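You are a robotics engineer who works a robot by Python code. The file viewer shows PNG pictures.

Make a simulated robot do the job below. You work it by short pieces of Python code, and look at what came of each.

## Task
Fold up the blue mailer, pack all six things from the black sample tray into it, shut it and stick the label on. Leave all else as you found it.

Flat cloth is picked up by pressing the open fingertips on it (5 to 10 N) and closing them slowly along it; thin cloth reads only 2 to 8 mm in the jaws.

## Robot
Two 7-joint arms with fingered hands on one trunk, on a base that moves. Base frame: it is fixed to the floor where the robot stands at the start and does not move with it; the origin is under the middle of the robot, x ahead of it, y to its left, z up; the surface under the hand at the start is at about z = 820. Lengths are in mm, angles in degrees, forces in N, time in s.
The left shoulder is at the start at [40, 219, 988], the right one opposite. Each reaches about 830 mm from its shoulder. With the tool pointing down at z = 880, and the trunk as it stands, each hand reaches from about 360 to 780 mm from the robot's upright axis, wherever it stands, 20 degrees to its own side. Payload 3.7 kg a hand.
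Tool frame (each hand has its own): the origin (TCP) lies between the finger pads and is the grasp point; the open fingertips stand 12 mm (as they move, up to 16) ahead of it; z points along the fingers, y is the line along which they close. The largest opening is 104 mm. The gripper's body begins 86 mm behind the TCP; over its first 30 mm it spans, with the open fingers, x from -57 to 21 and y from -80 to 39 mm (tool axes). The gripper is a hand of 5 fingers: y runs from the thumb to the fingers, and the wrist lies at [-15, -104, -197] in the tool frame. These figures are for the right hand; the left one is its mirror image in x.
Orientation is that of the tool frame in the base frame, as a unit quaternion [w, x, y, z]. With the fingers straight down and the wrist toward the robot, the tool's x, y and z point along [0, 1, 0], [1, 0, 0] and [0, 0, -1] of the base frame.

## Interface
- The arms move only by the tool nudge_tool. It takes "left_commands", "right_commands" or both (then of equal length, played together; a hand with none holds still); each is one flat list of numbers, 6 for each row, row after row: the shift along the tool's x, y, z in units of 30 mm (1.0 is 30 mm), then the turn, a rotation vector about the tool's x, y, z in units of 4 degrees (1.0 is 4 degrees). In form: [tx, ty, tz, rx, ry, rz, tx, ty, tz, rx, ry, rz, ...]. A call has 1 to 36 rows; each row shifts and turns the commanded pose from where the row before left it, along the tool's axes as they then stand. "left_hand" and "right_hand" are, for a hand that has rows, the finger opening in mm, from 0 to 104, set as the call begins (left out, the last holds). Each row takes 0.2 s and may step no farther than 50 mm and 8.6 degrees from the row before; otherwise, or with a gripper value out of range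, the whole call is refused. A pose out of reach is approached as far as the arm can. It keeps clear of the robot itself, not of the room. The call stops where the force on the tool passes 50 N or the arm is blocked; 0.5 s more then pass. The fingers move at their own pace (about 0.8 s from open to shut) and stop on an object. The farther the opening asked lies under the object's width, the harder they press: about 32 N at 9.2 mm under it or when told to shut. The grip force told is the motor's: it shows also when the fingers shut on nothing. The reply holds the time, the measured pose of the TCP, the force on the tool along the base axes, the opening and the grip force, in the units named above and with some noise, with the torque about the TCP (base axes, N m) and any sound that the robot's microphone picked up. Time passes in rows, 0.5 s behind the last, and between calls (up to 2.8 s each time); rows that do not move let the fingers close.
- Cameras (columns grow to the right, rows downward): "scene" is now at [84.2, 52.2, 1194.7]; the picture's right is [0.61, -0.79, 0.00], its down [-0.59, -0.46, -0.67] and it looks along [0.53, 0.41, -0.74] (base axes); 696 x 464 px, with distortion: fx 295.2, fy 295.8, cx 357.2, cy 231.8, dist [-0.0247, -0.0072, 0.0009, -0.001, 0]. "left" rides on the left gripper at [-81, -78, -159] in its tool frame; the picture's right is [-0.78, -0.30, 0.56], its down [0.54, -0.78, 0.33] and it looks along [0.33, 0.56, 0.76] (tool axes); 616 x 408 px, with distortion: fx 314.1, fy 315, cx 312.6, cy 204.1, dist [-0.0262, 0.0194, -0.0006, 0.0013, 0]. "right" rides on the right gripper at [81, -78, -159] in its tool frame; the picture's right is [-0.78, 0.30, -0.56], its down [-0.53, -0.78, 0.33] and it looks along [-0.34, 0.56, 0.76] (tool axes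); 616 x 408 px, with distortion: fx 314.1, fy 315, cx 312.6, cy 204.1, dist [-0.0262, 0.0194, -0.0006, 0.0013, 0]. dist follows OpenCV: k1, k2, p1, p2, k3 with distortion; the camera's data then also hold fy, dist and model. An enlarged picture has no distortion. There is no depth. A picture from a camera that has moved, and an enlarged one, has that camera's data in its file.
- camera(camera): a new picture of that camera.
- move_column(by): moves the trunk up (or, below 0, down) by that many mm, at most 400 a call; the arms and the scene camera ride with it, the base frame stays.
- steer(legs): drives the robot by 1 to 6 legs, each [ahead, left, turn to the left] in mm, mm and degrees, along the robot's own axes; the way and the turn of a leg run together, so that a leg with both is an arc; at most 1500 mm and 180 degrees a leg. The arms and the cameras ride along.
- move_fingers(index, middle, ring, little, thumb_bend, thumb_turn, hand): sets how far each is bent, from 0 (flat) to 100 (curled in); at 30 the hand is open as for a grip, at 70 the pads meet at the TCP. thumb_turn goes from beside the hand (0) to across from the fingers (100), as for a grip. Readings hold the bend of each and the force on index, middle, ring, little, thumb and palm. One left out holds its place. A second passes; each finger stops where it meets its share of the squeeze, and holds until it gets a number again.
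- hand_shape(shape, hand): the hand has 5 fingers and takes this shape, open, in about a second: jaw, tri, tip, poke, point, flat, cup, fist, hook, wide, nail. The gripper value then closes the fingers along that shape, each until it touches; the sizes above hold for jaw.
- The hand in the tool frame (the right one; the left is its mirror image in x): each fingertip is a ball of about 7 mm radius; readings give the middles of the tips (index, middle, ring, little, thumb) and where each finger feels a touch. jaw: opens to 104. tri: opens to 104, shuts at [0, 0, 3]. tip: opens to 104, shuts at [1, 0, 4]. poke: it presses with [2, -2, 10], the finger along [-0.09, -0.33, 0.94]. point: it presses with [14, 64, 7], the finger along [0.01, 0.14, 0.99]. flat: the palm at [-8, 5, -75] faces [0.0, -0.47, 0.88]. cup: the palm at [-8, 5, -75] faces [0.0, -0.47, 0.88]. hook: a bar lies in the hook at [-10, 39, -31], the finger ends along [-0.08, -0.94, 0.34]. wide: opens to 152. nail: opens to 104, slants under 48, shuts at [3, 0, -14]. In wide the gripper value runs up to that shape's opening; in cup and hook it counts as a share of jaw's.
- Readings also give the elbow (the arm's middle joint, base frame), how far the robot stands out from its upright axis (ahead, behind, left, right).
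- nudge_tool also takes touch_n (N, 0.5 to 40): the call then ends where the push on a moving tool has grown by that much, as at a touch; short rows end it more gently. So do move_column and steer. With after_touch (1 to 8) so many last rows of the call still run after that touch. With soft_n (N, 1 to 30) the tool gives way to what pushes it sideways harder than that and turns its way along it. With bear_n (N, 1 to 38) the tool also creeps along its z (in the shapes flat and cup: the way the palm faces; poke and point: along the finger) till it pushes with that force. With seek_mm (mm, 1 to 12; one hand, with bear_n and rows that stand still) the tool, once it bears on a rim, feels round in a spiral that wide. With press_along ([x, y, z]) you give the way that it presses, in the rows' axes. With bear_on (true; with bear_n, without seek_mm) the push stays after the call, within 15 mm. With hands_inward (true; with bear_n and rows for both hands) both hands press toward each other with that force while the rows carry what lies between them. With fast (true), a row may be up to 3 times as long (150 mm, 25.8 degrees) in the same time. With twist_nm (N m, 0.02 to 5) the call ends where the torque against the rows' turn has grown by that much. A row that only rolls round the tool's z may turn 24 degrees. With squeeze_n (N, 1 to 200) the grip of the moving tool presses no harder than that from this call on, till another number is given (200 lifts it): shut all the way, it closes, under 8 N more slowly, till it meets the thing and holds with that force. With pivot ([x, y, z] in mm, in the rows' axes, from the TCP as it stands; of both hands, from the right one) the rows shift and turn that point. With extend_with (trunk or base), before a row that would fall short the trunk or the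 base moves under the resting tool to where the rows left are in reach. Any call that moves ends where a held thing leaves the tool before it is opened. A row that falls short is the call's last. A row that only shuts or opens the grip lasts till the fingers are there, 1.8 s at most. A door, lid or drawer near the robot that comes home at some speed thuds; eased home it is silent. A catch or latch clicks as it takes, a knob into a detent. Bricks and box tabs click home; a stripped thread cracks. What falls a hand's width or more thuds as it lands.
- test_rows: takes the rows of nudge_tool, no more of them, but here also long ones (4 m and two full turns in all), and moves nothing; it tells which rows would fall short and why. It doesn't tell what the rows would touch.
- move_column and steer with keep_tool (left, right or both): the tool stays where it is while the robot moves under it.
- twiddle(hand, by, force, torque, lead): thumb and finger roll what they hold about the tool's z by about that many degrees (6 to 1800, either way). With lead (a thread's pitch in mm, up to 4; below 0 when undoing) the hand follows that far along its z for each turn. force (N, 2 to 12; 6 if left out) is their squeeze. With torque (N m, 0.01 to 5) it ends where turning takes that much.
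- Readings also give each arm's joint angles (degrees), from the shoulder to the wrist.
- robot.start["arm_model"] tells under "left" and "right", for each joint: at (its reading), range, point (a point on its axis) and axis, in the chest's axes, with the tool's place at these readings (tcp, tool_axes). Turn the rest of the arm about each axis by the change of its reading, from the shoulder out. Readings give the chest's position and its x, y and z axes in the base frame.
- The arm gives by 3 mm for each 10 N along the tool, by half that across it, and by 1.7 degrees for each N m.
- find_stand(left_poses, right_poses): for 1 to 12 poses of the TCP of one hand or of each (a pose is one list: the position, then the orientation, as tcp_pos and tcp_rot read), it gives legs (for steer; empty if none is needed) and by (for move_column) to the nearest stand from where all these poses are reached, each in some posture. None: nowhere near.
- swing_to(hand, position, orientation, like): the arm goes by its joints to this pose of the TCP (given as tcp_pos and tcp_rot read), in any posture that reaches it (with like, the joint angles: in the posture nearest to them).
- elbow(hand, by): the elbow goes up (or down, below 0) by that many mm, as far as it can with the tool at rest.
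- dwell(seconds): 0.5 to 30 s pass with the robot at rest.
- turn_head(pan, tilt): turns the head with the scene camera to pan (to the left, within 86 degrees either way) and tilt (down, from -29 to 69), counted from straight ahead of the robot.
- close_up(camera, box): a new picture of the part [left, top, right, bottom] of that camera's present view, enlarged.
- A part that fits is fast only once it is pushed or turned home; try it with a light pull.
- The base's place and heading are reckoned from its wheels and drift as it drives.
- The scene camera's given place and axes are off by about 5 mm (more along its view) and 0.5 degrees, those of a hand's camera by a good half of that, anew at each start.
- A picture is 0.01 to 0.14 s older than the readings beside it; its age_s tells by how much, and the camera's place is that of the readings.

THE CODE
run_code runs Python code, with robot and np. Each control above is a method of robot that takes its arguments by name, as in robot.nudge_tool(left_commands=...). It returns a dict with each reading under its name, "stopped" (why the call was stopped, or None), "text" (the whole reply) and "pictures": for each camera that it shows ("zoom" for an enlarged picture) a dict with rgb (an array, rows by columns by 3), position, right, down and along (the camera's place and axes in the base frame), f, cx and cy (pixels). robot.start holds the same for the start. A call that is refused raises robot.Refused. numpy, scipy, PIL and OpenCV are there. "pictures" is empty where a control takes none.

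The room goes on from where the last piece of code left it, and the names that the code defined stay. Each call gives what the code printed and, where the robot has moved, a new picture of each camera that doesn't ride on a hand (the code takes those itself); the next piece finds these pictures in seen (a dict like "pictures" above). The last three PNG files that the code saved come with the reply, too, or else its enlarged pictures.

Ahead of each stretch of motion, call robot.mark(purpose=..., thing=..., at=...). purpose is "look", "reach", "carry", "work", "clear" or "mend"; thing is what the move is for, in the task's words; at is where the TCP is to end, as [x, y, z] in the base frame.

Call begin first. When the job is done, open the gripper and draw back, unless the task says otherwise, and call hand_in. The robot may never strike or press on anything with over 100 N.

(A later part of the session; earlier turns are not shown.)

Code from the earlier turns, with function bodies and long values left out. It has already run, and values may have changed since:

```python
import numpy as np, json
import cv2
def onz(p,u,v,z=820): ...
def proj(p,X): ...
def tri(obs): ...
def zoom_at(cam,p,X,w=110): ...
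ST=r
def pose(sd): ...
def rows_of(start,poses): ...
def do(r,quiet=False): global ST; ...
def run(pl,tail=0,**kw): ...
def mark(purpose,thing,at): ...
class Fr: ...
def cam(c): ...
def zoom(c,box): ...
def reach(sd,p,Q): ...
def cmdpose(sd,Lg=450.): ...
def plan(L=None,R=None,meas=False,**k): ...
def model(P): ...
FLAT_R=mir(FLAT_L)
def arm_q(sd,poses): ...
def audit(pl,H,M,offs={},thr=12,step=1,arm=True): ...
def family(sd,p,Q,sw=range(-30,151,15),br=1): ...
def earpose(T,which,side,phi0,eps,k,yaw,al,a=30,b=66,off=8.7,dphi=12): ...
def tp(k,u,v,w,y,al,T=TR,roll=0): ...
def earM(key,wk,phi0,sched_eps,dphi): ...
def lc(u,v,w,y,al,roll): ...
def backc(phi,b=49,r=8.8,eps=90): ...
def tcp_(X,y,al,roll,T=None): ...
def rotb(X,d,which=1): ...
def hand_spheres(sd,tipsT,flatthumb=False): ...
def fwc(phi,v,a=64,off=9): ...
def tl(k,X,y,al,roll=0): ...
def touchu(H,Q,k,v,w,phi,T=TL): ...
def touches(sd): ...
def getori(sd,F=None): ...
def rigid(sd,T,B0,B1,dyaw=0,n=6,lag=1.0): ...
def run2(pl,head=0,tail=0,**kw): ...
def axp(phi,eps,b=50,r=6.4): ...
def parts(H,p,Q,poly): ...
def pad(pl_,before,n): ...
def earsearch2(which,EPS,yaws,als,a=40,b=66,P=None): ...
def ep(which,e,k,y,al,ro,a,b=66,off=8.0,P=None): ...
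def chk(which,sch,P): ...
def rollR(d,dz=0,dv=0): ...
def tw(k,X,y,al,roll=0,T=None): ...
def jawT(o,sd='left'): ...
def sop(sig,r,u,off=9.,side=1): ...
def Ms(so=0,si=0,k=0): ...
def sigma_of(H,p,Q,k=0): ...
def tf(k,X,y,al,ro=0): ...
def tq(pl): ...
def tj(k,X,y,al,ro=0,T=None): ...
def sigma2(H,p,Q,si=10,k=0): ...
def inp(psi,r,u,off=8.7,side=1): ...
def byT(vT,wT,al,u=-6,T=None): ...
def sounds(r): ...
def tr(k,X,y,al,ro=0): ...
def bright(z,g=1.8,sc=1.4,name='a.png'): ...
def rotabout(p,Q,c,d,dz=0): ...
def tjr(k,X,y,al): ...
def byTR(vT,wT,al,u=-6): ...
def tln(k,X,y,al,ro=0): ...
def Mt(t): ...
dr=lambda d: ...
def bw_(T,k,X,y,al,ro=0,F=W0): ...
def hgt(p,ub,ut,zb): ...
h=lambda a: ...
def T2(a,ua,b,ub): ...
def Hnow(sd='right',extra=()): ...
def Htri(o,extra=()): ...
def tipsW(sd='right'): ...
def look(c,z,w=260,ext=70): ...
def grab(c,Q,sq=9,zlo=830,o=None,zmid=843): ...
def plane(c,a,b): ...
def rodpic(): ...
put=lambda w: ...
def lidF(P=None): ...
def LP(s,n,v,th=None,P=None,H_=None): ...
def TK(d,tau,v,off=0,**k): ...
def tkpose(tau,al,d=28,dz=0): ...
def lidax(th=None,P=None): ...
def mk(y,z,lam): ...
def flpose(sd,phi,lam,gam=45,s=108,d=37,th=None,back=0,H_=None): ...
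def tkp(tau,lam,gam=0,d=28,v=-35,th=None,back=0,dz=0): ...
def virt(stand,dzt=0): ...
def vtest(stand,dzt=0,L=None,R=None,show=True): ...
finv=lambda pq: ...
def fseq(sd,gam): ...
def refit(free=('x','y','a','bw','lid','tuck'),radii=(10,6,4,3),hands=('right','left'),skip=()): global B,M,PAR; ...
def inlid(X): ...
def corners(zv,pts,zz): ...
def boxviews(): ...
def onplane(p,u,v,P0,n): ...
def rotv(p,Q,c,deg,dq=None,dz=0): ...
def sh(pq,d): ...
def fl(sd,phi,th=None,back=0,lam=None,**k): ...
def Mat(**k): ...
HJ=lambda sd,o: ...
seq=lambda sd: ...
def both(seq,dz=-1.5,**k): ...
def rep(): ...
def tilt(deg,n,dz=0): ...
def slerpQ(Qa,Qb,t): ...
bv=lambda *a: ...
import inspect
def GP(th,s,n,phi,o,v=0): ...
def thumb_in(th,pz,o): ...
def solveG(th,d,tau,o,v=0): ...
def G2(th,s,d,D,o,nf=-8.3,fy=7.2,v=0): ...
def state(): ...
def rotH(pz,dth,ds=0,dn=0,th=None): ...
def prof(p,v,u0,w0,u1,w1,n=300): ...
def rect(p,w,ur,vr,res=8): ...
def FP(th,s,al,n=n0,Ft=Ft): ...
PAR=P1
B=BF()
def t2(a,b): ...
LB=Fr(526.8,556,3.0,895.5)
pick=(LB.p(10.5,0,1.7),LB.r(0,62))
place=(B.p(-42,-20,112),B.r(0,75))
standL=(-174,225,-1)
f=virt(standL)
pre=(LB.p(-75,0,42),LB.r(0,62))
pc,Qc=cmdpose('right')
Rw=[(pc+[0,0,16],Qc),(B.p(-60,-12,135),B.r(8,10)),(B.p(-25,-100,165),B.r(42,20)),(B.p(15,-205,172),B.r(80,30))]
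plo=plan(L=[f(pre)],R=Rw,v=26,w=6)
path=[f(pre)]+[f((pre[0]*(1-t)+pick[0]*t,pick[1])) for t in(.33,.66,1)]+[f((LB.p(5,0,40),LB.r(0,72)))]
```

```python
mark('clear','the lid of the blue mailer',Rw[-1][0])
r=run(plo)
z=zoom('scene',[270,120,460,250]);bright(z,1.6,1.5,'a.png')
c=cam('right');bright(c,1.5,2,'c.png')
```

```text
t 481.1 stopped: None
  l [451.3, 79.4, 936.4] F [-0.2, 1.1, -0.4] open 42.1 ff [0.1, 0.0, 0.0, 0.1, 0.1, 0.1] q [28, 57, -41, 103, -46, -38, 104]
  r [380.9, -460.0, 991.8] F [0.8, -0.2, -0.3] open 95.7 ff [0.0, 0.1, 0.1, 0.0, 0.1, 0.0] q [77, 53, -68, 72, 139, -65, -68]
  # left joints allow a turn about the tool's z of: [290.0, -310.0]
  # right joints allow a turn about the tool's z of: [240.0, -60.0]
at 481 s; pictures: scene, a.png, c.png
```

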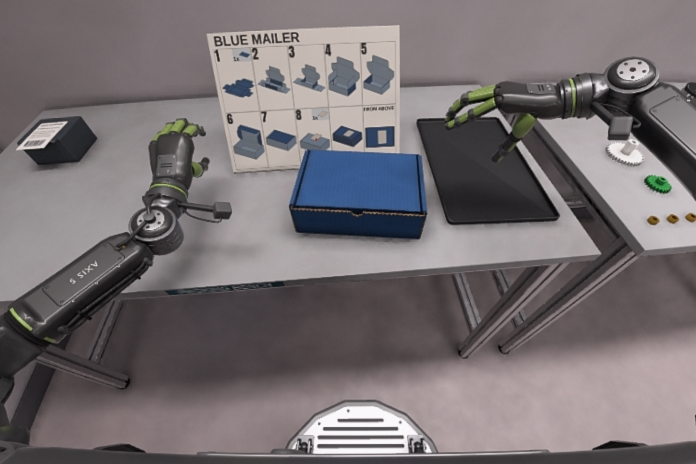

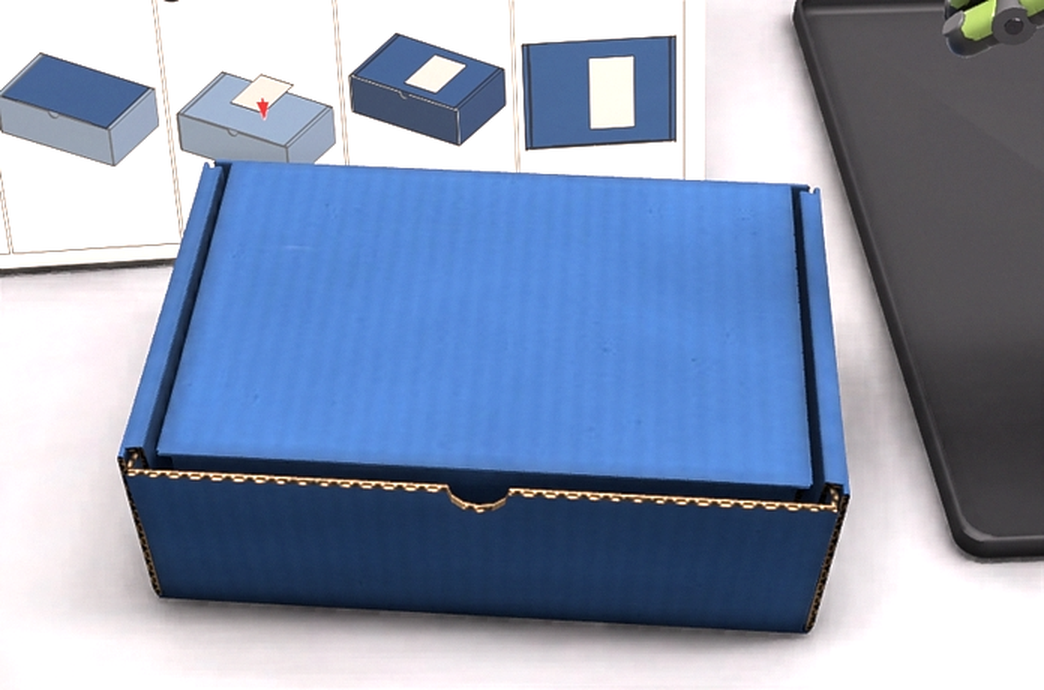

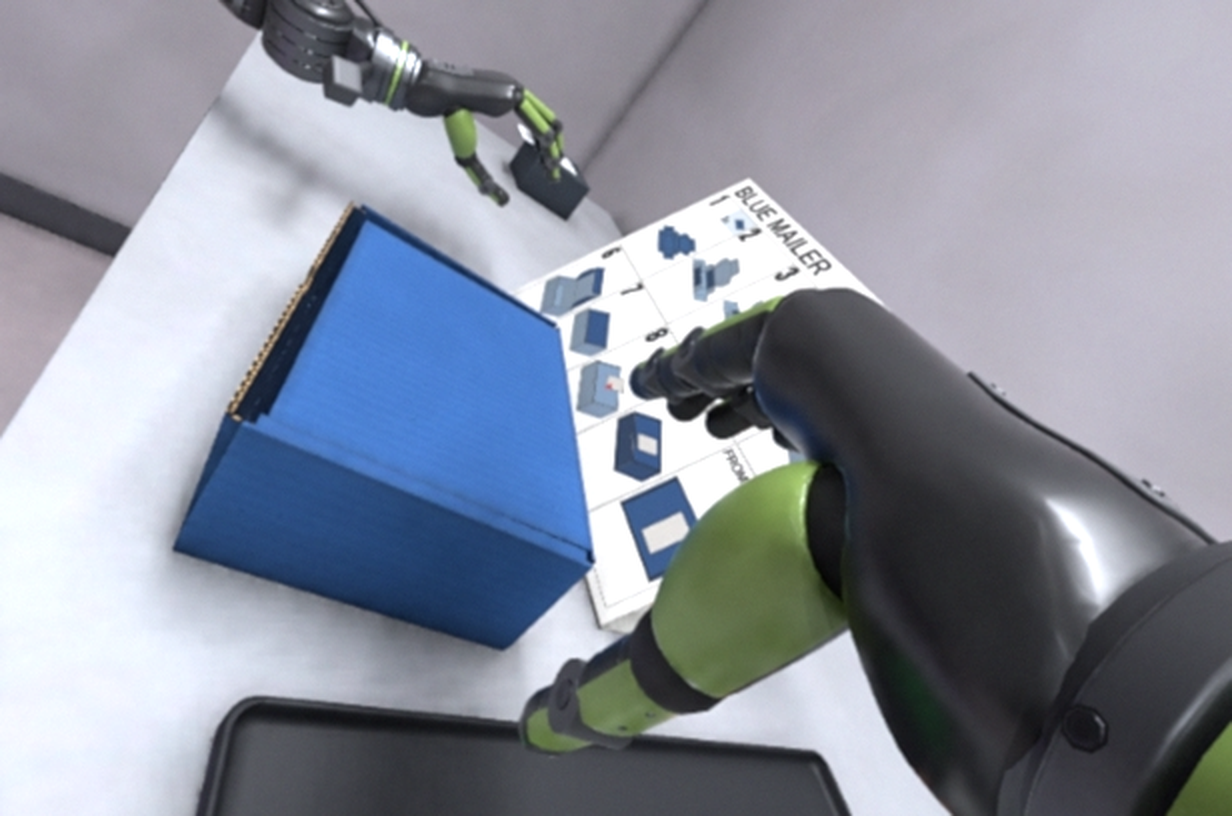

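```python
lid_ref=zoom('scene',[270,120,460,250])
mark('reach','the label',pre[0])
r=do(robot.hand_shape(shape='tri',hand='left'));print(ST['left_fingertips'])
r=do(robot.steer(legs=[[-8,472,0]]));print(ST['robot x, y, heading'])
c=cam('left');bright(c,1.1,2,'c.png')
sc=cam('scene');z=zoom_at('scene',sc,LB.p(30,0,0),150);bright(z,1.1,1.5,'a.png')
```

```text
t 482.0 stopped: None
  l [450.9, 79.5, 936.5] F [0.1, 0.4, 0.3] open 103.9 ff [0.0, 0.0, 0.1, 0.0, 0.0, 0.0] q [28, 57, -41, 104, -46, -38, 104]
  r [381.1, -459.7, 991.8] F [-0.2, 0.4, -0.1] open 95.7 ff [0.0, 0.0, 0.0, 0.1, 0.0, 0.0] q [77, 53, -68, 73, 139, -65, -68]
[[-8.9, 57.5, 2.9], [9.3, 57.3, 5.0], [24.4, -7.0, -50.8], [36.2, -9.2, -56.6], [-0.1, -59.4, 1.8]]
t 485.0 stopped: None
  l [451.6, 562.4, 936.5] F [-0.9, 1.1, 0.2] open 99.2 ff [0.0, 0.0, 0.1, 0.1, 0.0, 0.0] q [28, 57, -41, 104, -46, -38, 104]
  r [384.2, 24.6, 990.6] F [-0.6, -0.3, -0.4] open 95.7 ff [0.0, 0.1, 0.0, 0.0, 0.0, 0.0] q [77, 53, -68, 72, 139, -65, -68]
[-174.6, 239.3, -0.8]
at 485 s; pictures: scene, c.png, a.png
```

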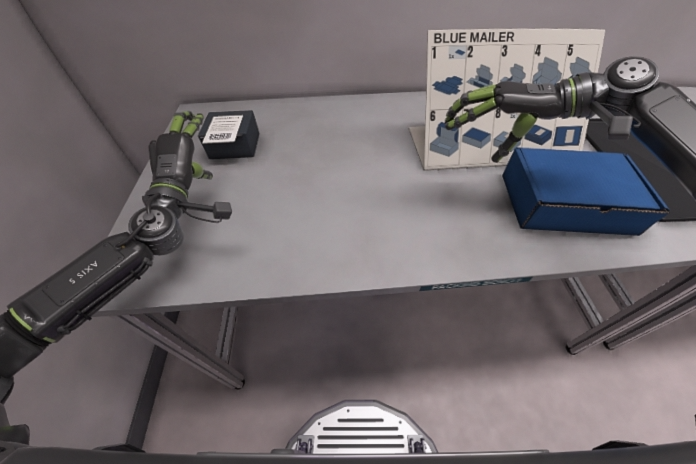

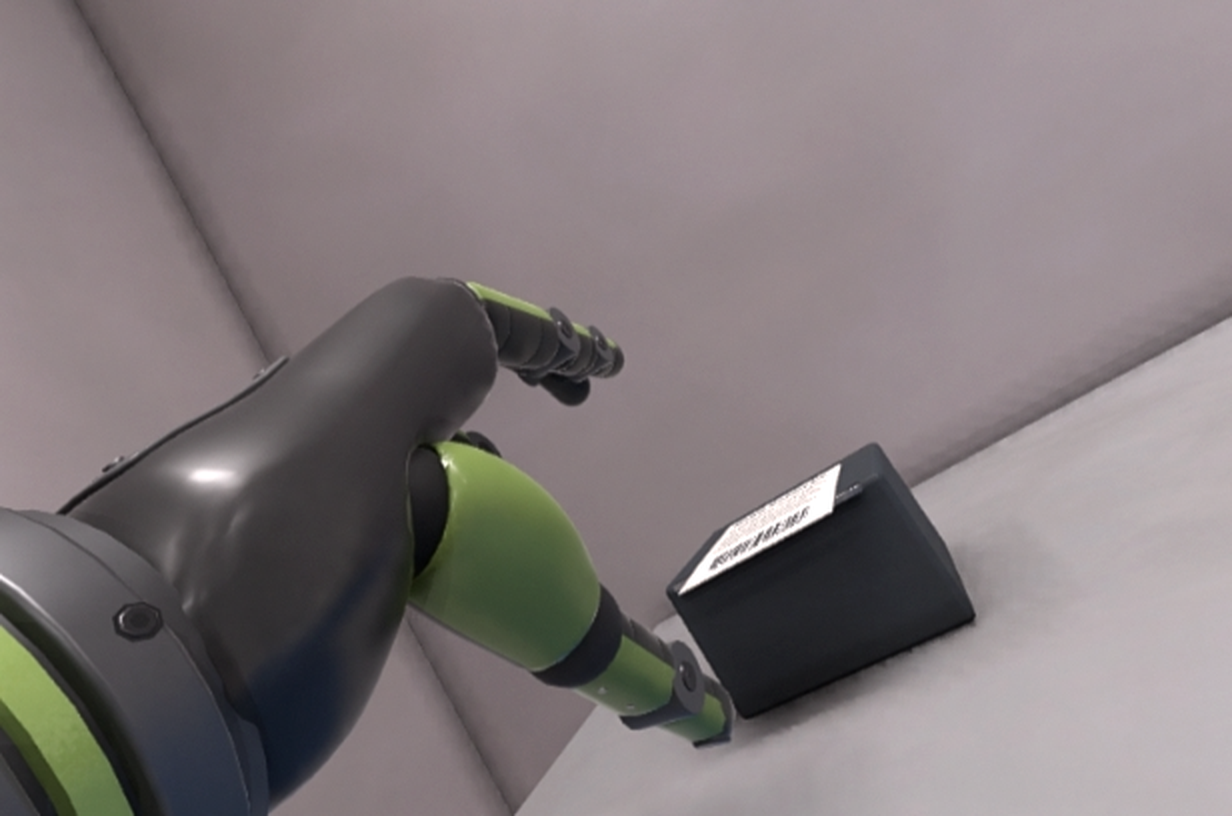

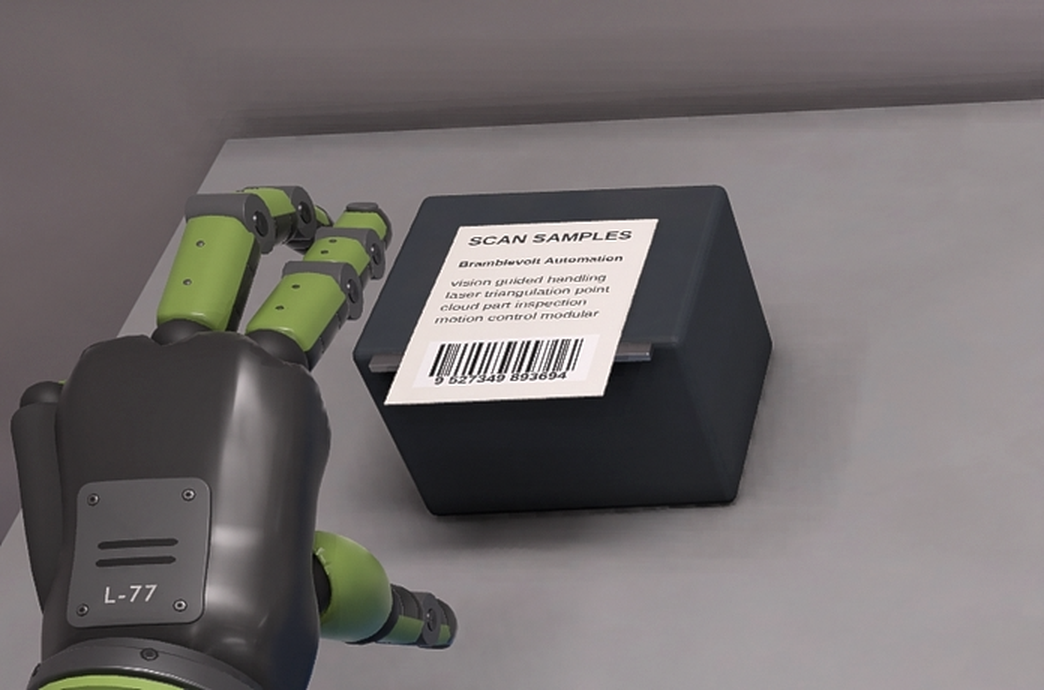

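```python
zs=z
zl=zoom('left',[325,210,455,310]);bright(zl,1.1,2,'c.png')
def corners(p,thr=None):
    im=p['rgb'].astype(float);g=im.min(2);m=(g>(thr or 150)).astype(np.uint8)
    m=cv2.morphologyEx(m,cv2.MORPH_CLOSE,np.ones((7,7),np.uint8))
    return m
for nm,uv in(('FL',(384,404)),('FR',(604,396)),('BL',(458,226)),('BR',(658,219)),('plate',(650,357))): print(nm,np.round(onz(zs,uv[0]/1.5,uv[1]/1.5,895.5),1))
print(np.round(onz(zs,737/1.5,500/1.5,820),1),np.round(onz(zs,430/1.5,514/1.5,820),1))
```

```text
FL [528.  602.8 895.5]
FR [530.9 526.  895.5]
BL [643.8 610.  895.5]
BR [646.9 533.  895.5]
plate [554.3 515.  895.5]
[570.  507.9 820. ] [563.9 627.7 820. ]
at 485 s; pictures: c.png
```

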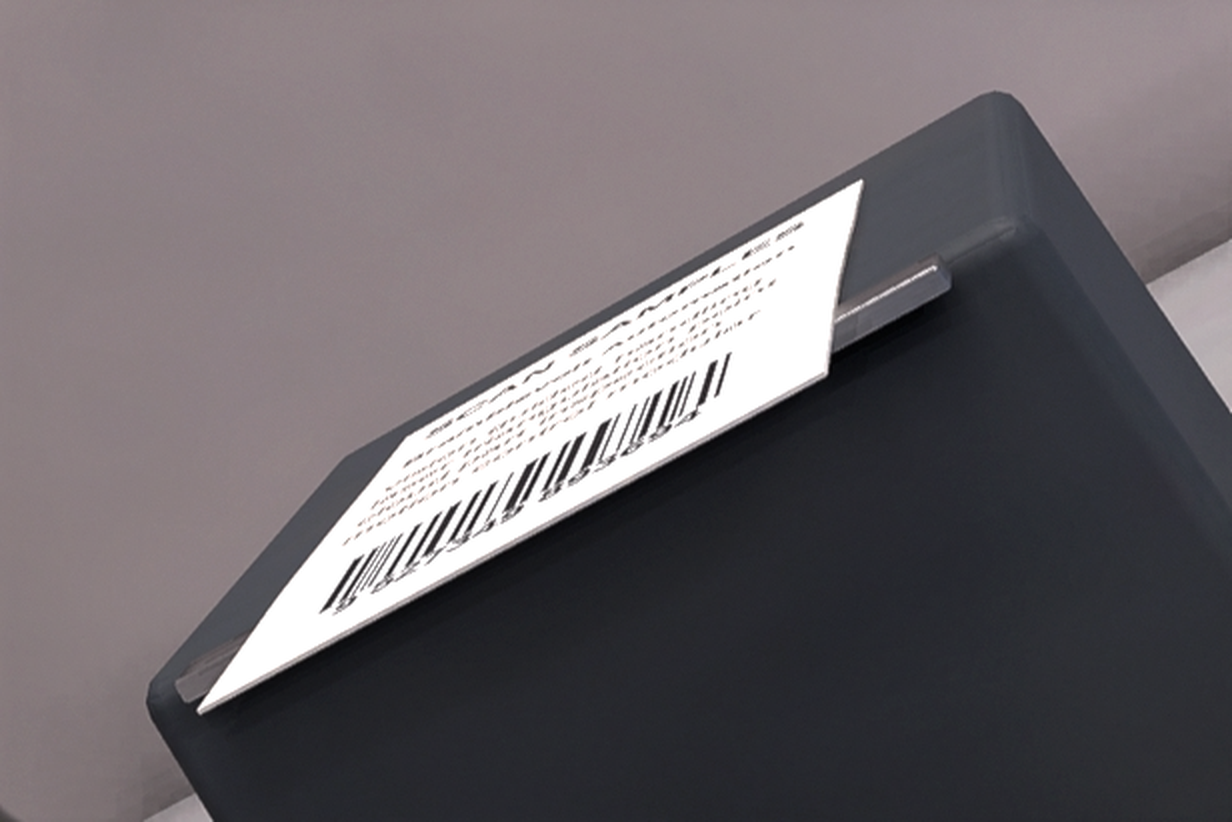

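```python
def t2(a,b):
    X,e=tri([(zl,a[0]/2,a[1]/2),(zs,b[0]/1.5,b[1]/1.5)]);return X,np.round(e[0],1)
C4={}
for nm,a,b in(('FL',(198,711),(384,404)),('FR',(828,372),(604,396)),('BL',(405,436),(458,226)),('BR',(863,180),(658,219)),('plate',(938,263),(650,355)),('plateL',(177,683),(368,366))):
    C4[nm],e=t2(a,b);print(nm,np.round(C4[nm],1),e)
fc=(C4['FL']+C4['FR'])/2;bc=(C4['BL']+C4['BR'])/2;hd=np.degrees(np.arctan2(*(bc-fc)[[1,0]]));print(fc,bc,hd,np.linalg.norm(bc-fc),np.linalg.norm(C4['FL']-C4['FR']))
print(np.round(zl['position'],1),ST['left_fingertips'])
# check of the hand camera against the thumb tip
print(proj(zl,tipsW('left')),proj(zs,tipsW('left'))*1.5)
```

```text
FL [528.8 603.4 894.9] 0.1
FR [531.5 526.4 895.1] 0.1
BL [642.7 609.3 896.1] 0.1
BR [646.2 532.6 895.9] 0.0
plate [555.8 515.6 895.4] 0.2
plateL [552.4 616.4 894.7] 0.1
[530.1910227  564.89437442 895.01901274] [644.44865778 570.97131376 896.01123534] 3.0444811950445354 114.42342798404432 77.0882063608305
[274.1 470.6 940.3] [[-8.9, 58.9, 2.7], [8.7, 58.9, 4.1], [25.0, -7.8, -55.3], [36.4, -8.0, -61.4], [-0.5, -59.6, 3.1]]
[[ -46.46630413 -115.8820572 ]
 [-115.68994772  -59.49456449]
 [-376.36303804  254.63085603]
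 [-477.67240304  290.58303196]
 [ 162.05391865  598.30653958]] [[366.68308043 233.14874611]
 [309.47172944 235.5144159 ]
 [219.71565273 495.42364806]
 [168.47279089 501.71494185]
 [434.22351487 622.70139076]]
at 485 s; pictures: none, as the robot has not moved
```

```python
LB=Fr(fc[0],fc[1],hd,895.2)
pick=(LB.p(11,0,4.0),LB.r(0,62))
pl=plan(L=[(LB.p(-22,0,8),pick[1]),pick],v=16,w=5);print(len(pl['left'][1]),tq(pl))
mark('reach','the label',pick[0])
r=run(pl,tail=1,left_hand=30)
print(np.round([LB.inv(t) for t in tipsW('left')],1),np.round(LB.inv(pose('left')[0]),1),getori('left',LB))
zl=zoom('left',[270,190,430,310]);bright(zl,1.1,2,'c.png')
sc=cam('scene');z=zoom_at('scene',sc,LB.p(20,0,0),110);bright(z,1.1,1.5,'a.png')
```

```text
8 every row is in reach
t 487.1 stopped: None
  l [542.3, 566.2, 899.9] F [-1.1, -0.3, 0.0] open 29.7 ff [0.1, 0.0, 0.0, 0.0, 0.0, 0.0] q [37, 41, -41, 76, -63, -26, 114]
  r [382.7, 26.6, 992.6] F [-0.5, -0.8, -0.2] open 95.7 ff [0.1, 0.1, 0.1, 0.0, 0.2, 0.0] q [77, 53, -68, 72, 139, -65, -68]
  # left joints allow a turn about the tool's z of: [90.0, -290.0]
[[ 25.8  -7.3  22.5]
 [ 26.7  10.1  21.5]
 [-39.6  25.8  25.1]
 [-46.3  37.9  26.5]
 [  4.    0.3 -17.1]] [12.2  0.7  4.7] [ 0.  61.9 -0.1]
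at 487 s; pictures: scene, c.png, a.png
```

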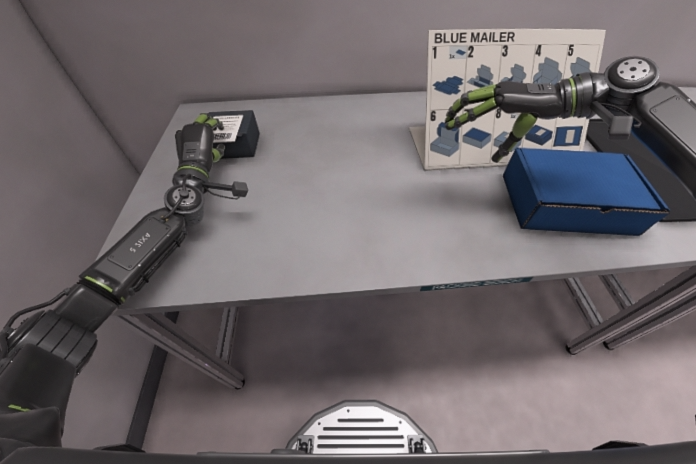

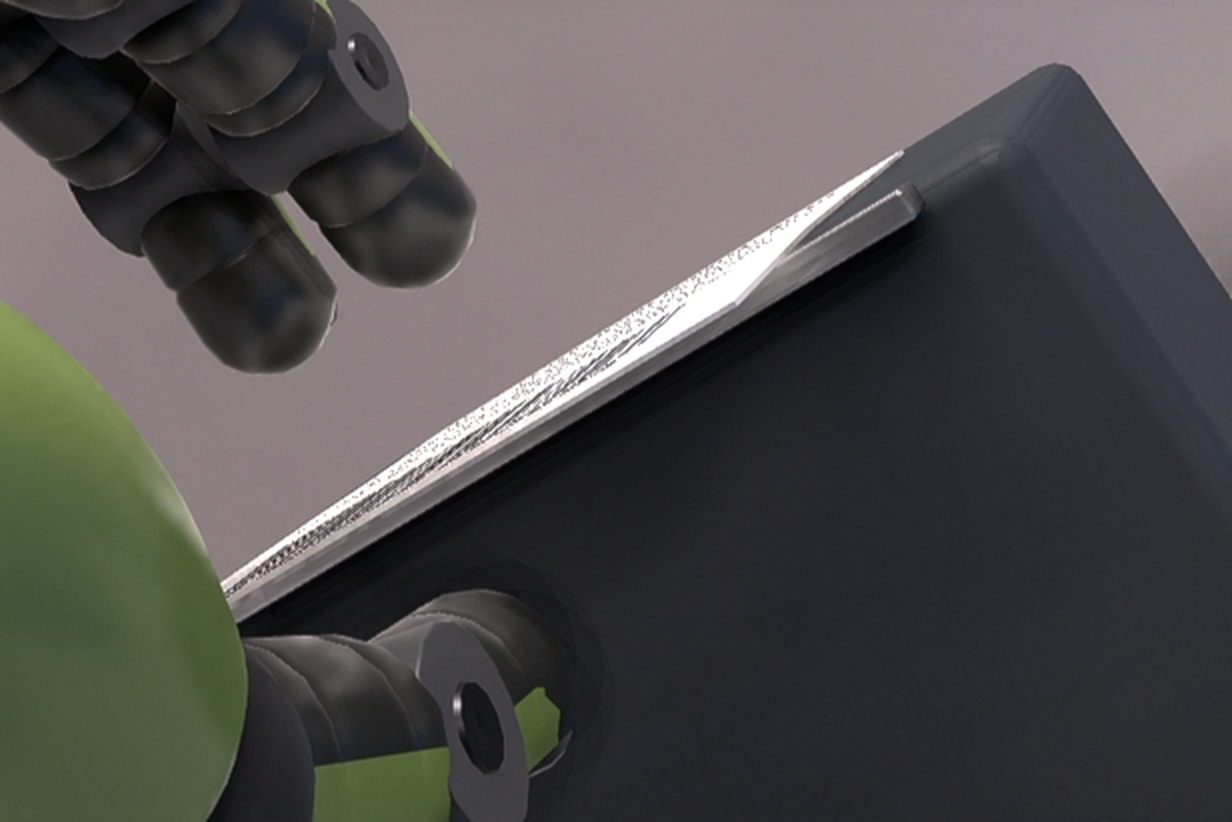

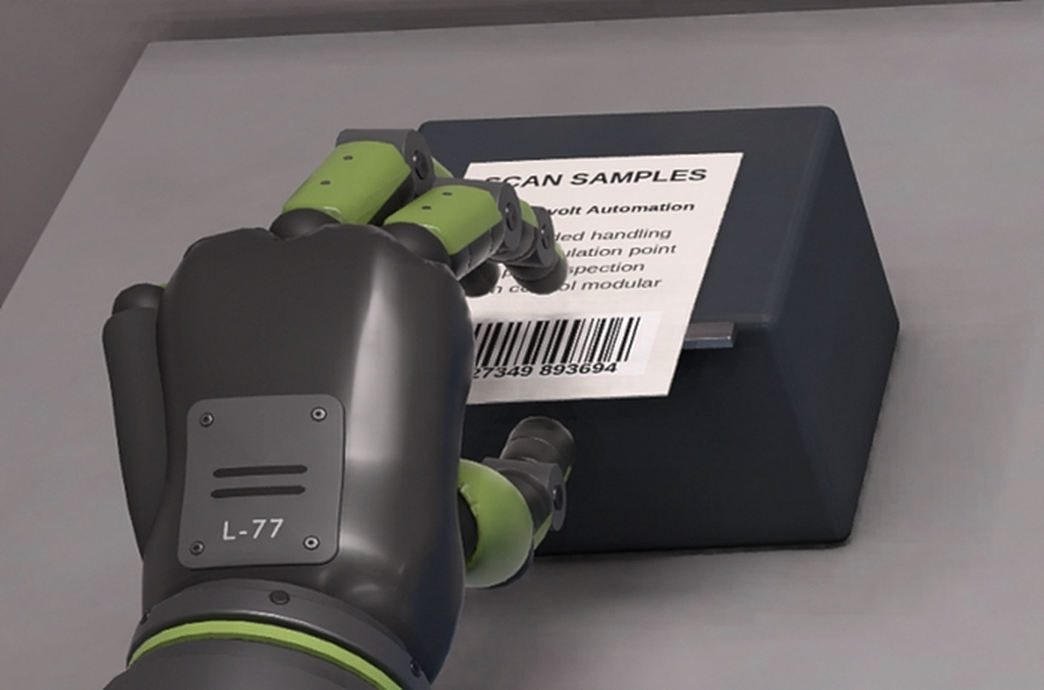

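```python
zs=z
T=tipsW('left');print(np.round(proj(zs,T[[0,1,4]])*1.5),np.round(proj(zl,T[[0,1,4]])*2))
for nm,a,b in(('thumb',(484,672),(541,448)),('index',(400,215),(538,265)),('FR',(737,303),(667,394)),('plate',(898,193),(733,338))):
    X,e=t2(a,b);print(nm,np.round(LB.inv(X),1),e)
```

```text
[[536. 265.]
 [469. 269.]
 [544. 447.]] [[393. 212.]
 [266. 307.]
 [477. 673.]]
thumb [  4.4   0.6 -17.4] 0.7
index [26.4 -7.5 21.9] 0.0
FR [  1.4 -37.6  -1. ] 0.2
plate [ 25.6 -49.9  -1.1] 0.2
at 487 s; pictures: none, as the robot has not moved
```

```python
mark('reach','the label',pick[0])
r=do(robot.nudge_tool(left_commands=[0.]*6,left_hand=0,squeeze_n=12))
print(ST['left_fingertips'],ST['left_touch'],ST['left_finger_force'],ST['left_moment'])
print(np.round([LB.inv(t) for t in tipsW('left')],1))
zl=zoom('left',[270,190,430,310]);bright(zl,1.1,2,'c.png')
sc=cam('scene');z=zoom_at('scene',sc,LB.p(20,0,0),110);bright(z,1.1,1.5,'a.png')
cr=cam('right');z=zoom_at('right',cr,LB.p(20,0,0),110);bright(z,1.1,1.5,'b.png')
```

```text
t 488.8 stopped: None
  l [541.5, 565.9, 901.3] F [0.8, -0.1, 2.4] open 0.0 ff [5.1, 3.9, 0.0, 0.1, 1.9, 0.0] q [37, 41, -41, 76, -63, -26, 114]
  r [382.8, 26.4, 992.5] F [-0.5, 0.3, -0.6] open 95.7 ff [0.1, 0.1, 0.1, 0.0, 0.1, 0.1] q [77, 53, -68, 72, 139, -65, -68]
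  # left joints allow a turn about the tool's z of: [90.0, -290.0]
[[-9.0, 4.6, 4.3], [9.7, 5.9, 4.6], [25.2, -7.1, -57.2], [36.0, -7.9, -62.8], [-0.6, -7.7, 3.3]] [[-8.3, 0.8, 5.7], [7.8, 1.4, 7.1], None, None, [-1.8, -2.7, -2.4]] 12.2 [-0.01, -0.07, 0.0]
[[ 17.3  -8.6   8.2]
 [ 18.2  10.1   9.2]
 [-42.5  25.6  26.6]
 [-47.9  36.4  28.5]
 [ 10.7  -0.2  -2.2]]
at 489 s; pictures: scene, c.png, a.png, b.png
```

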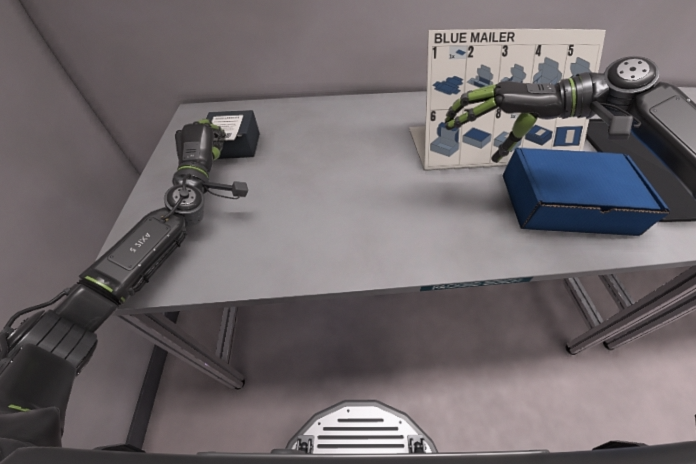

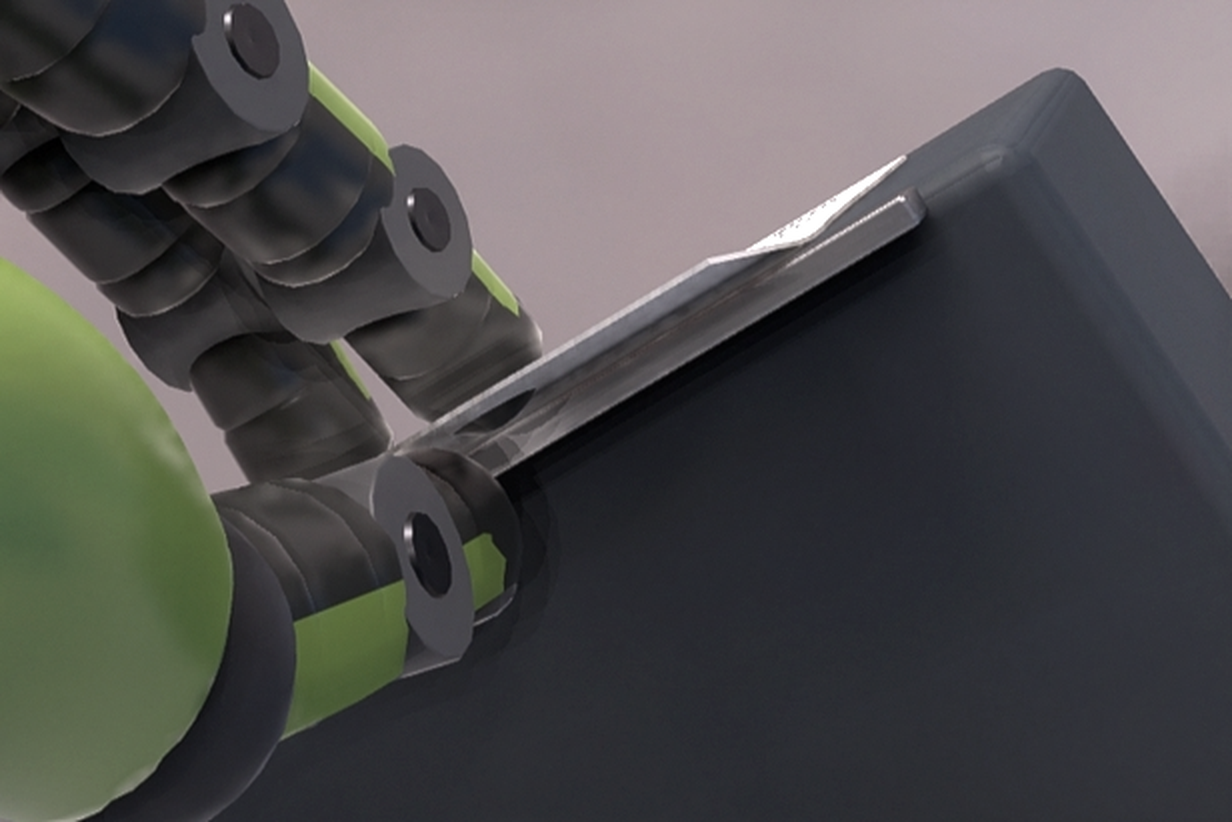

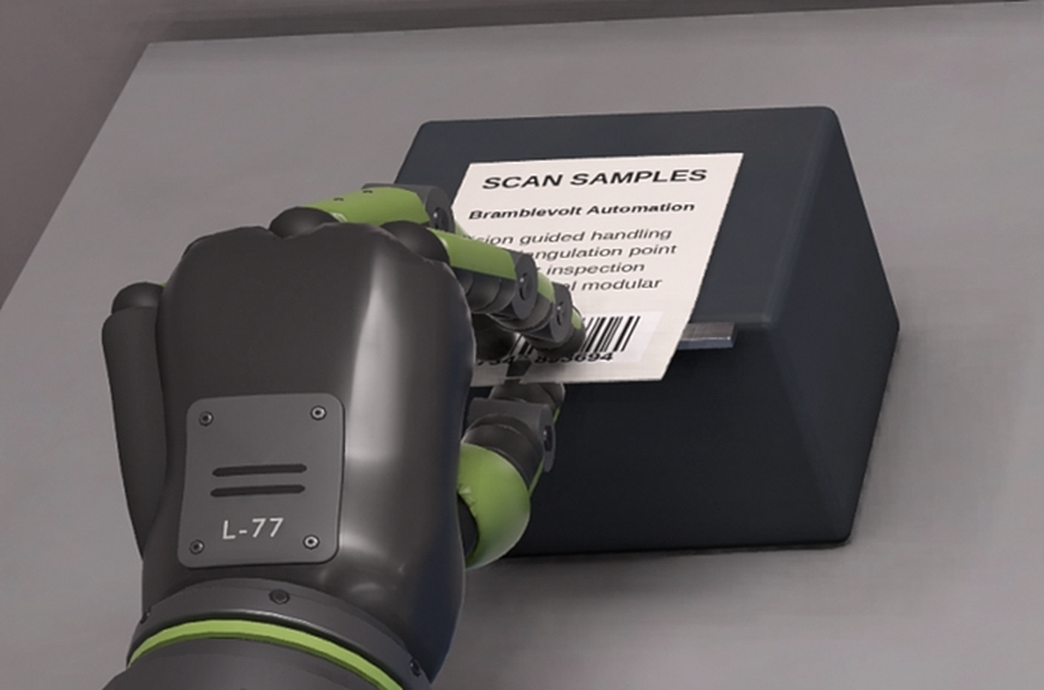

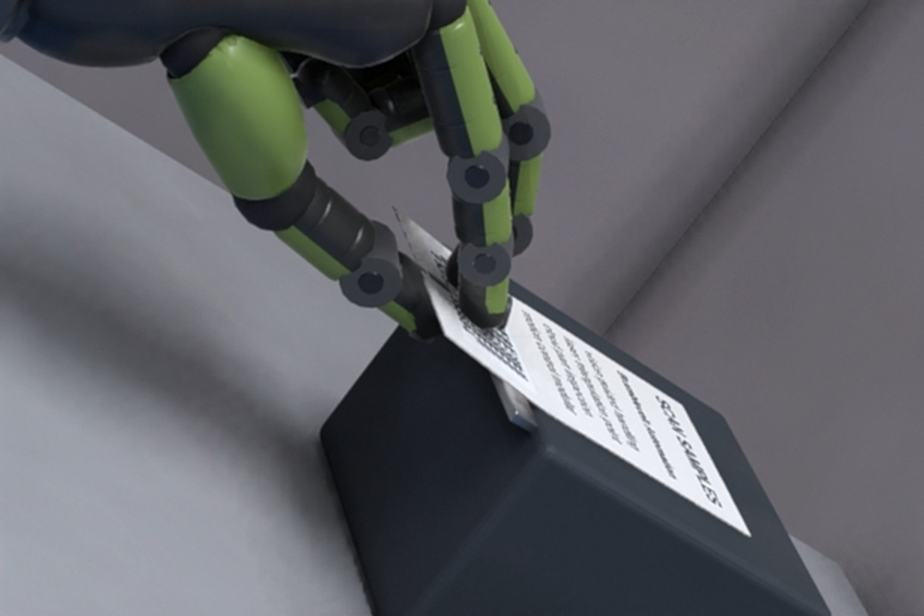

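```python
g=(LB.p(11+22,0,4+68),LB.r(0,62))
pl=plan(L=[(LB.p(14,0,20),g[1]),g],v=8,w=5);print(len(pl['left'][1]),tq(pl))
mark('carry','the label',g[0])
r=run(pl,tail=2,touch_n=7)
print(ST['left_fingertips'],ST['left_touch'],ST['left_finger_force'],ST.get('left_mean force'))
print(np.round(LB.inv(pose('left')[0]),1))
zl=cam('left');bright(zl,1.1,2,'c.png')
sc=cam('scene');z=zoom_at('scene',sc,LB.p(40,0,20),130);bright(z,1.1,1.5,'a.png')
cr=cam('right');z=zoom_at('right',cr,LB.p(40,0,20),130);bright(z,1.1,1.5,'b.png')
```

```text
10 every row is in reach
t 492.4 stopped: None
  l [563.5, 565.9, 967.1] F [-1.1, -0.9, -0.4] open 0.0 ff [5.2, 4.7, 0.0, 0.0, 10.2, 0.1] q [47, 43, -45, 78, -43, -25, 98]
  r [382.8, 26.5, 992.5] F [0.1, -0.5, 0.6] open 95.7 ff [0.1, 0.0, 0.0, 0.1, 0.0, 0.0] q [77, 53, -68, 72, 139, -65, -68]
  # left joints allow a turn about the tool's z of: [300.0, -260.0]
[[-9.7, 4.4, 3.9], [8.9, 4.6, 3.8], [24.7, -4.0, -66.3], [36.6, -5.4, -70.7], [0.1, -7.2, 1.9]] [[-9.2, -0.9, 2.1], [8.5, -1.5, 3.0], None, None, [-0.4, -1.3, 3.2]] 11.9 [-0.16, -0.32, -0.1]
[33.3 -0.8 71.9]
at 492 s; pictures: scene, c.png, a.png, b.png
```

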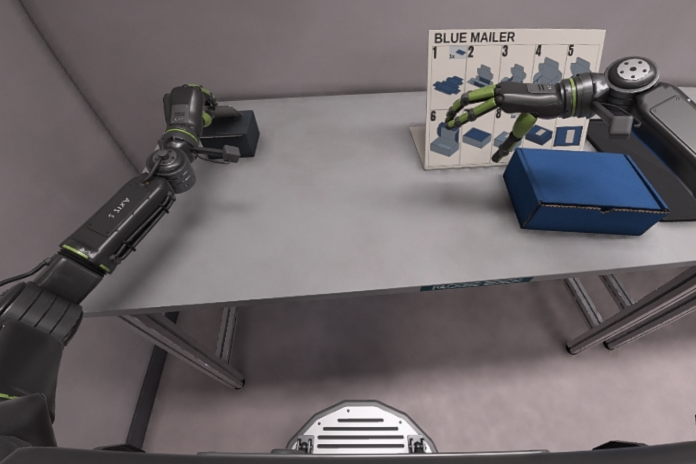

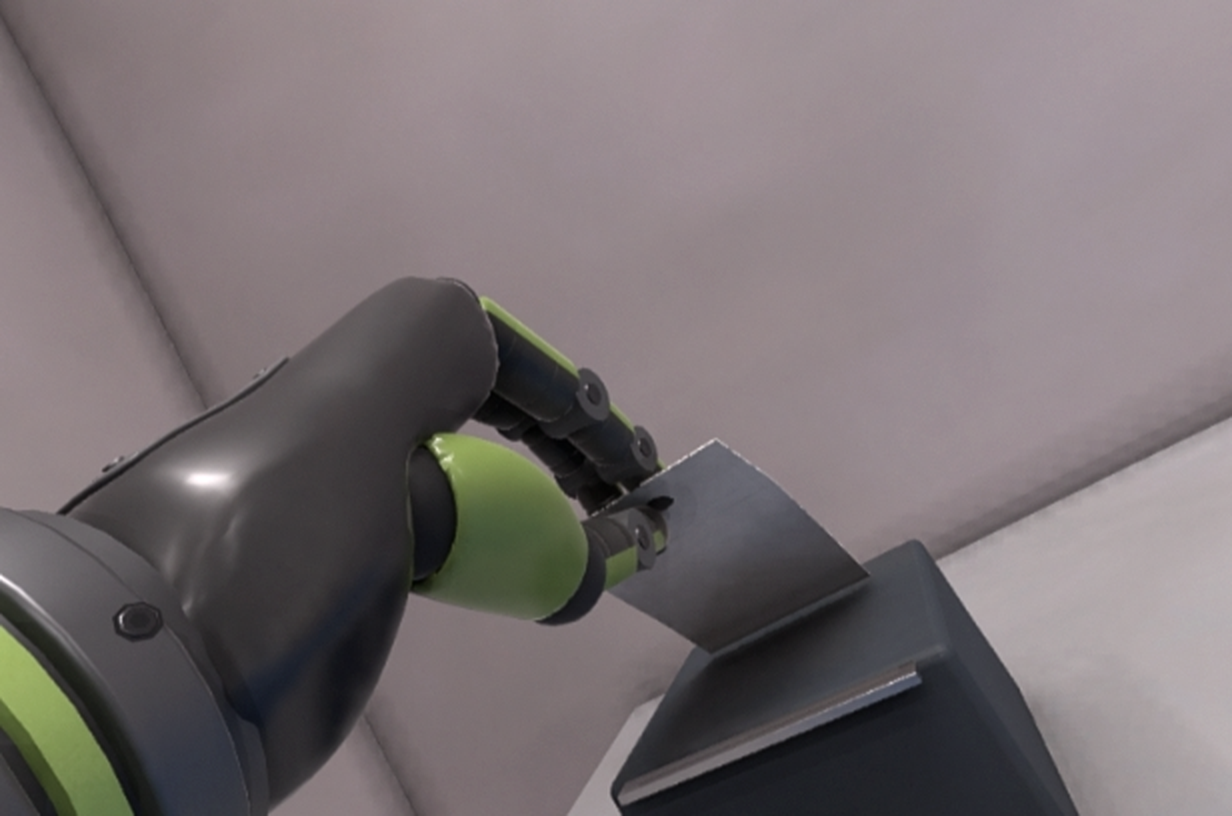

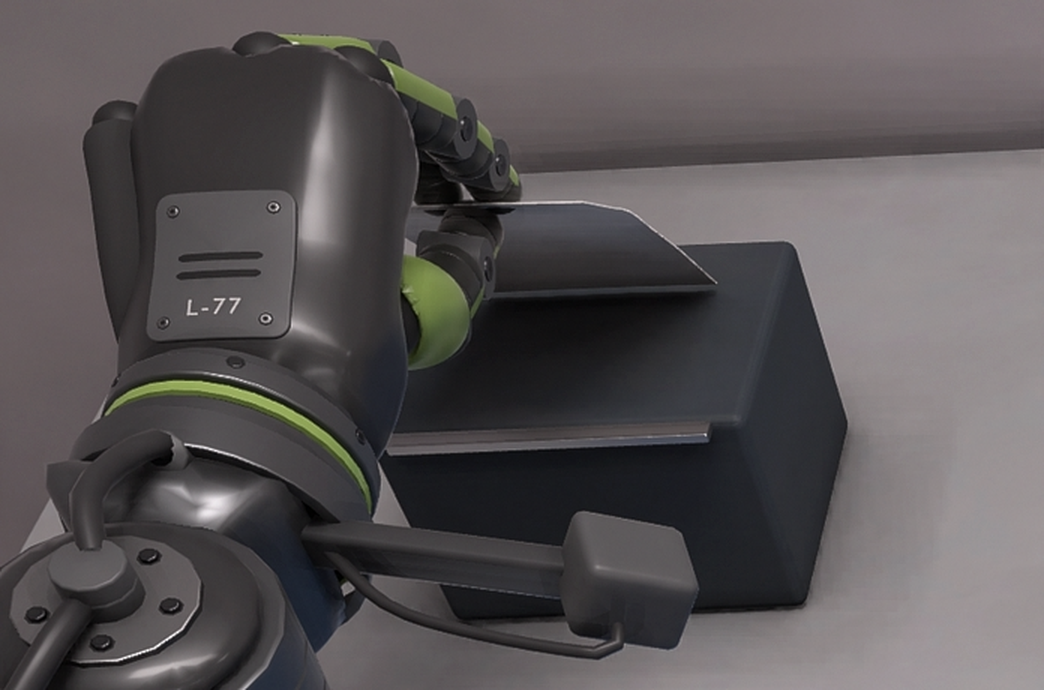

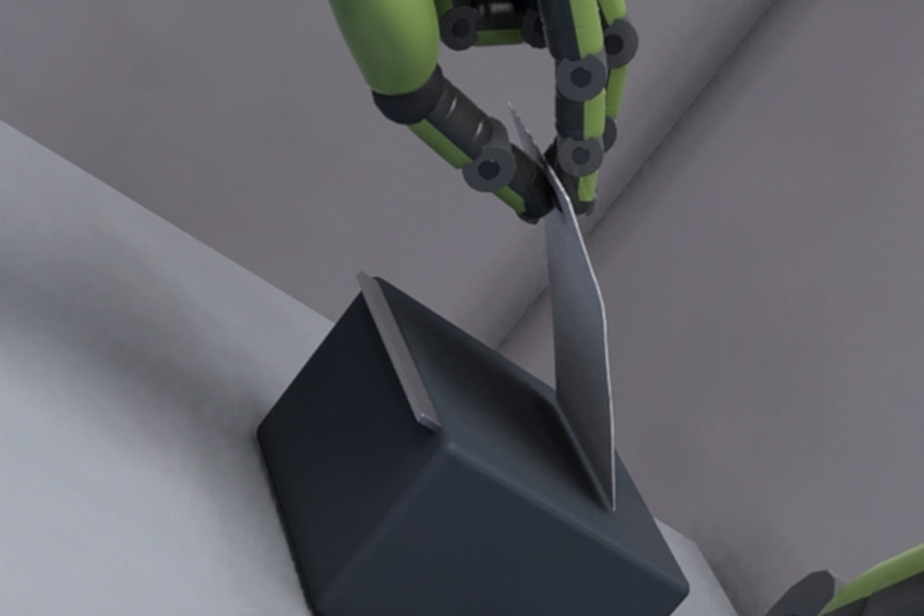

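```python
zr=z
zs=zoom_at('scene',sc,LB.p(40,0,20),130)
pL,QL=pose('left')
for nm,a,b,c_ in(('nearR',(716,439),(582,202),(570,198)),('farR',(869,577),(717,284),(613,510)),('farL',(712,654),None,(557,404)),('kink',(778,482),(631,211),(604,305))):
    ob=[(zl,a[0]/2,a[1]/2),(zr,c_[0]/1.5,c_[1]/1.5)]+([(zs,b[0]/1.5,b[1]/1.5)] if b else [])
    X,e=tri(ob);print(nm,np.round(LB.inv(X),1),'tool',np.round(QL.T@(X-pL),1),np.round(e,1))
z=zoom('left',[290,200,450,345]);bright(z,1.4,1.8,'c.png')
```

```text
nearR [ 23.2 -38.5  78.2] tool [-37.7   0.7 -11.9] [0.3 0.6 0.3]
farR [108.3 -39.2   2.5] tool [-38.4 -26.   98.8] [0.4 0.1 0.4]
farL [110.2  36.5   1.6] tool [ 37.2 -25.8 100.9] [0.1 0.1]
kink [ 55.3 -39.6  57.3] tool [-38.9  -2.6  26.3] [1.  0.8 0.2]
at 492 s; pictures: c.png
```

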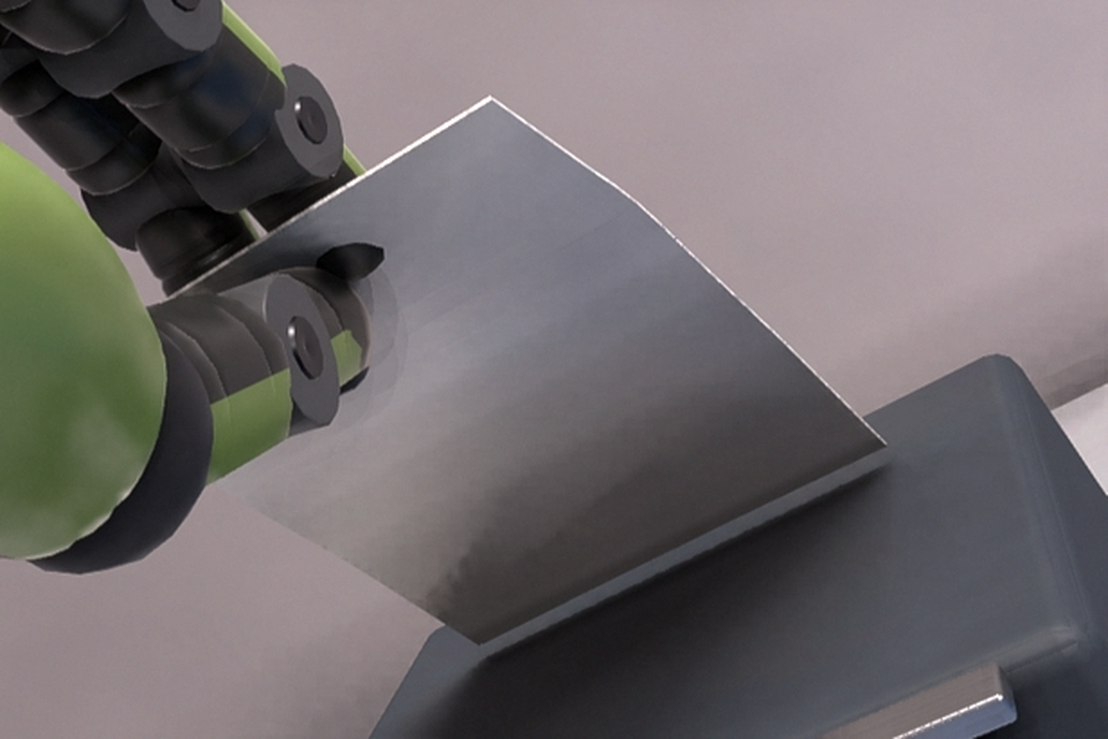

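```python
standB=(-174,-247,-1)
f=virt(standB)
hov=(B.p(-26,-20,190),B.r(0,62))
pc,Qc=cmdpose('left');g=f(hov)
Lw=[(pc+[-4,0,20],Qc),(pc+[-60,-25,38],Qc),((pc+g[0])/2+[-40,0,20],slerpQ(Qc,g[1],.5)),g]
plp=plan(L=Lw,v=26,w=5);print(len(plp['left'][1]),tq(plp))
print([(n,np.round(c).tolist()) for n,c,r_ in FLAT_R if n!='palm'][::4])
HT=HJ('left',0)+[('label',np.array([x,-26*t*t,100*t]),2) for x in(-38,0,38) for t in(0,.3,.6,1)]
audit(plp,{'left':HT,'right':FLAT_R},Mat(),thr=40,step=2)
```

```text
19 every row is in reach
[(10.5, 96.0), (39.9, 57.0)]
Traceback (most recent call last):
  File "code273", line 9, in <module>
    audit(plp,{'left':HT,'right':FLAT_R},Mat(),thr=40,step=2)
    ~~~~~^^^^^^^^^^^^^^^^^^^^^^^^^^^^^^^^^^^^^^^^^^^^^^^^^^^^
  File "code51", line 28, in audit
    s_+=f" {sd[0]} {np.round(B.inv(p+Q@np.array(offs.get(sd,(0,0,0)),float))).astype(int)} r{reach(sd,p,Q):.0f}"+(f" IK{A[sd][i][1]:.0f}" if arm and A[sd][i][1]>1 else '')+' '+clear(Hh,p,Q,Mi,thr,ot)+' |'
                                                                                                                                                                                ~~~~~^^^^^^^^^^^^^^^^^^
  File "code31", line 40, in clear
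    H2,p2,Q2=other;C2,R2=hs_world(H2,p2,Q2);D=np.linalg.norm(C[:,None]-C2[None],axis=2)-Rr[:,None]-R2[None];i,j=np.unravel_index(np.argmin(D),D.shape)
                         ~~~~~~~~^^^^^^^^^^
  File "code30", line 21, in hs_world
    def hs_world(H,p,Q): return np.array([p+Q@h[1] for h in H]),np.array([h[2] for h in H])
                                            ~^~~~~
ValueError: matmul: Input operand 1 does not have enough dimensions (has 0, gufunc core with signature (n?,k),(k,m?)->(n?,m?) requires 1)
at 492 s; pictures: scene
```

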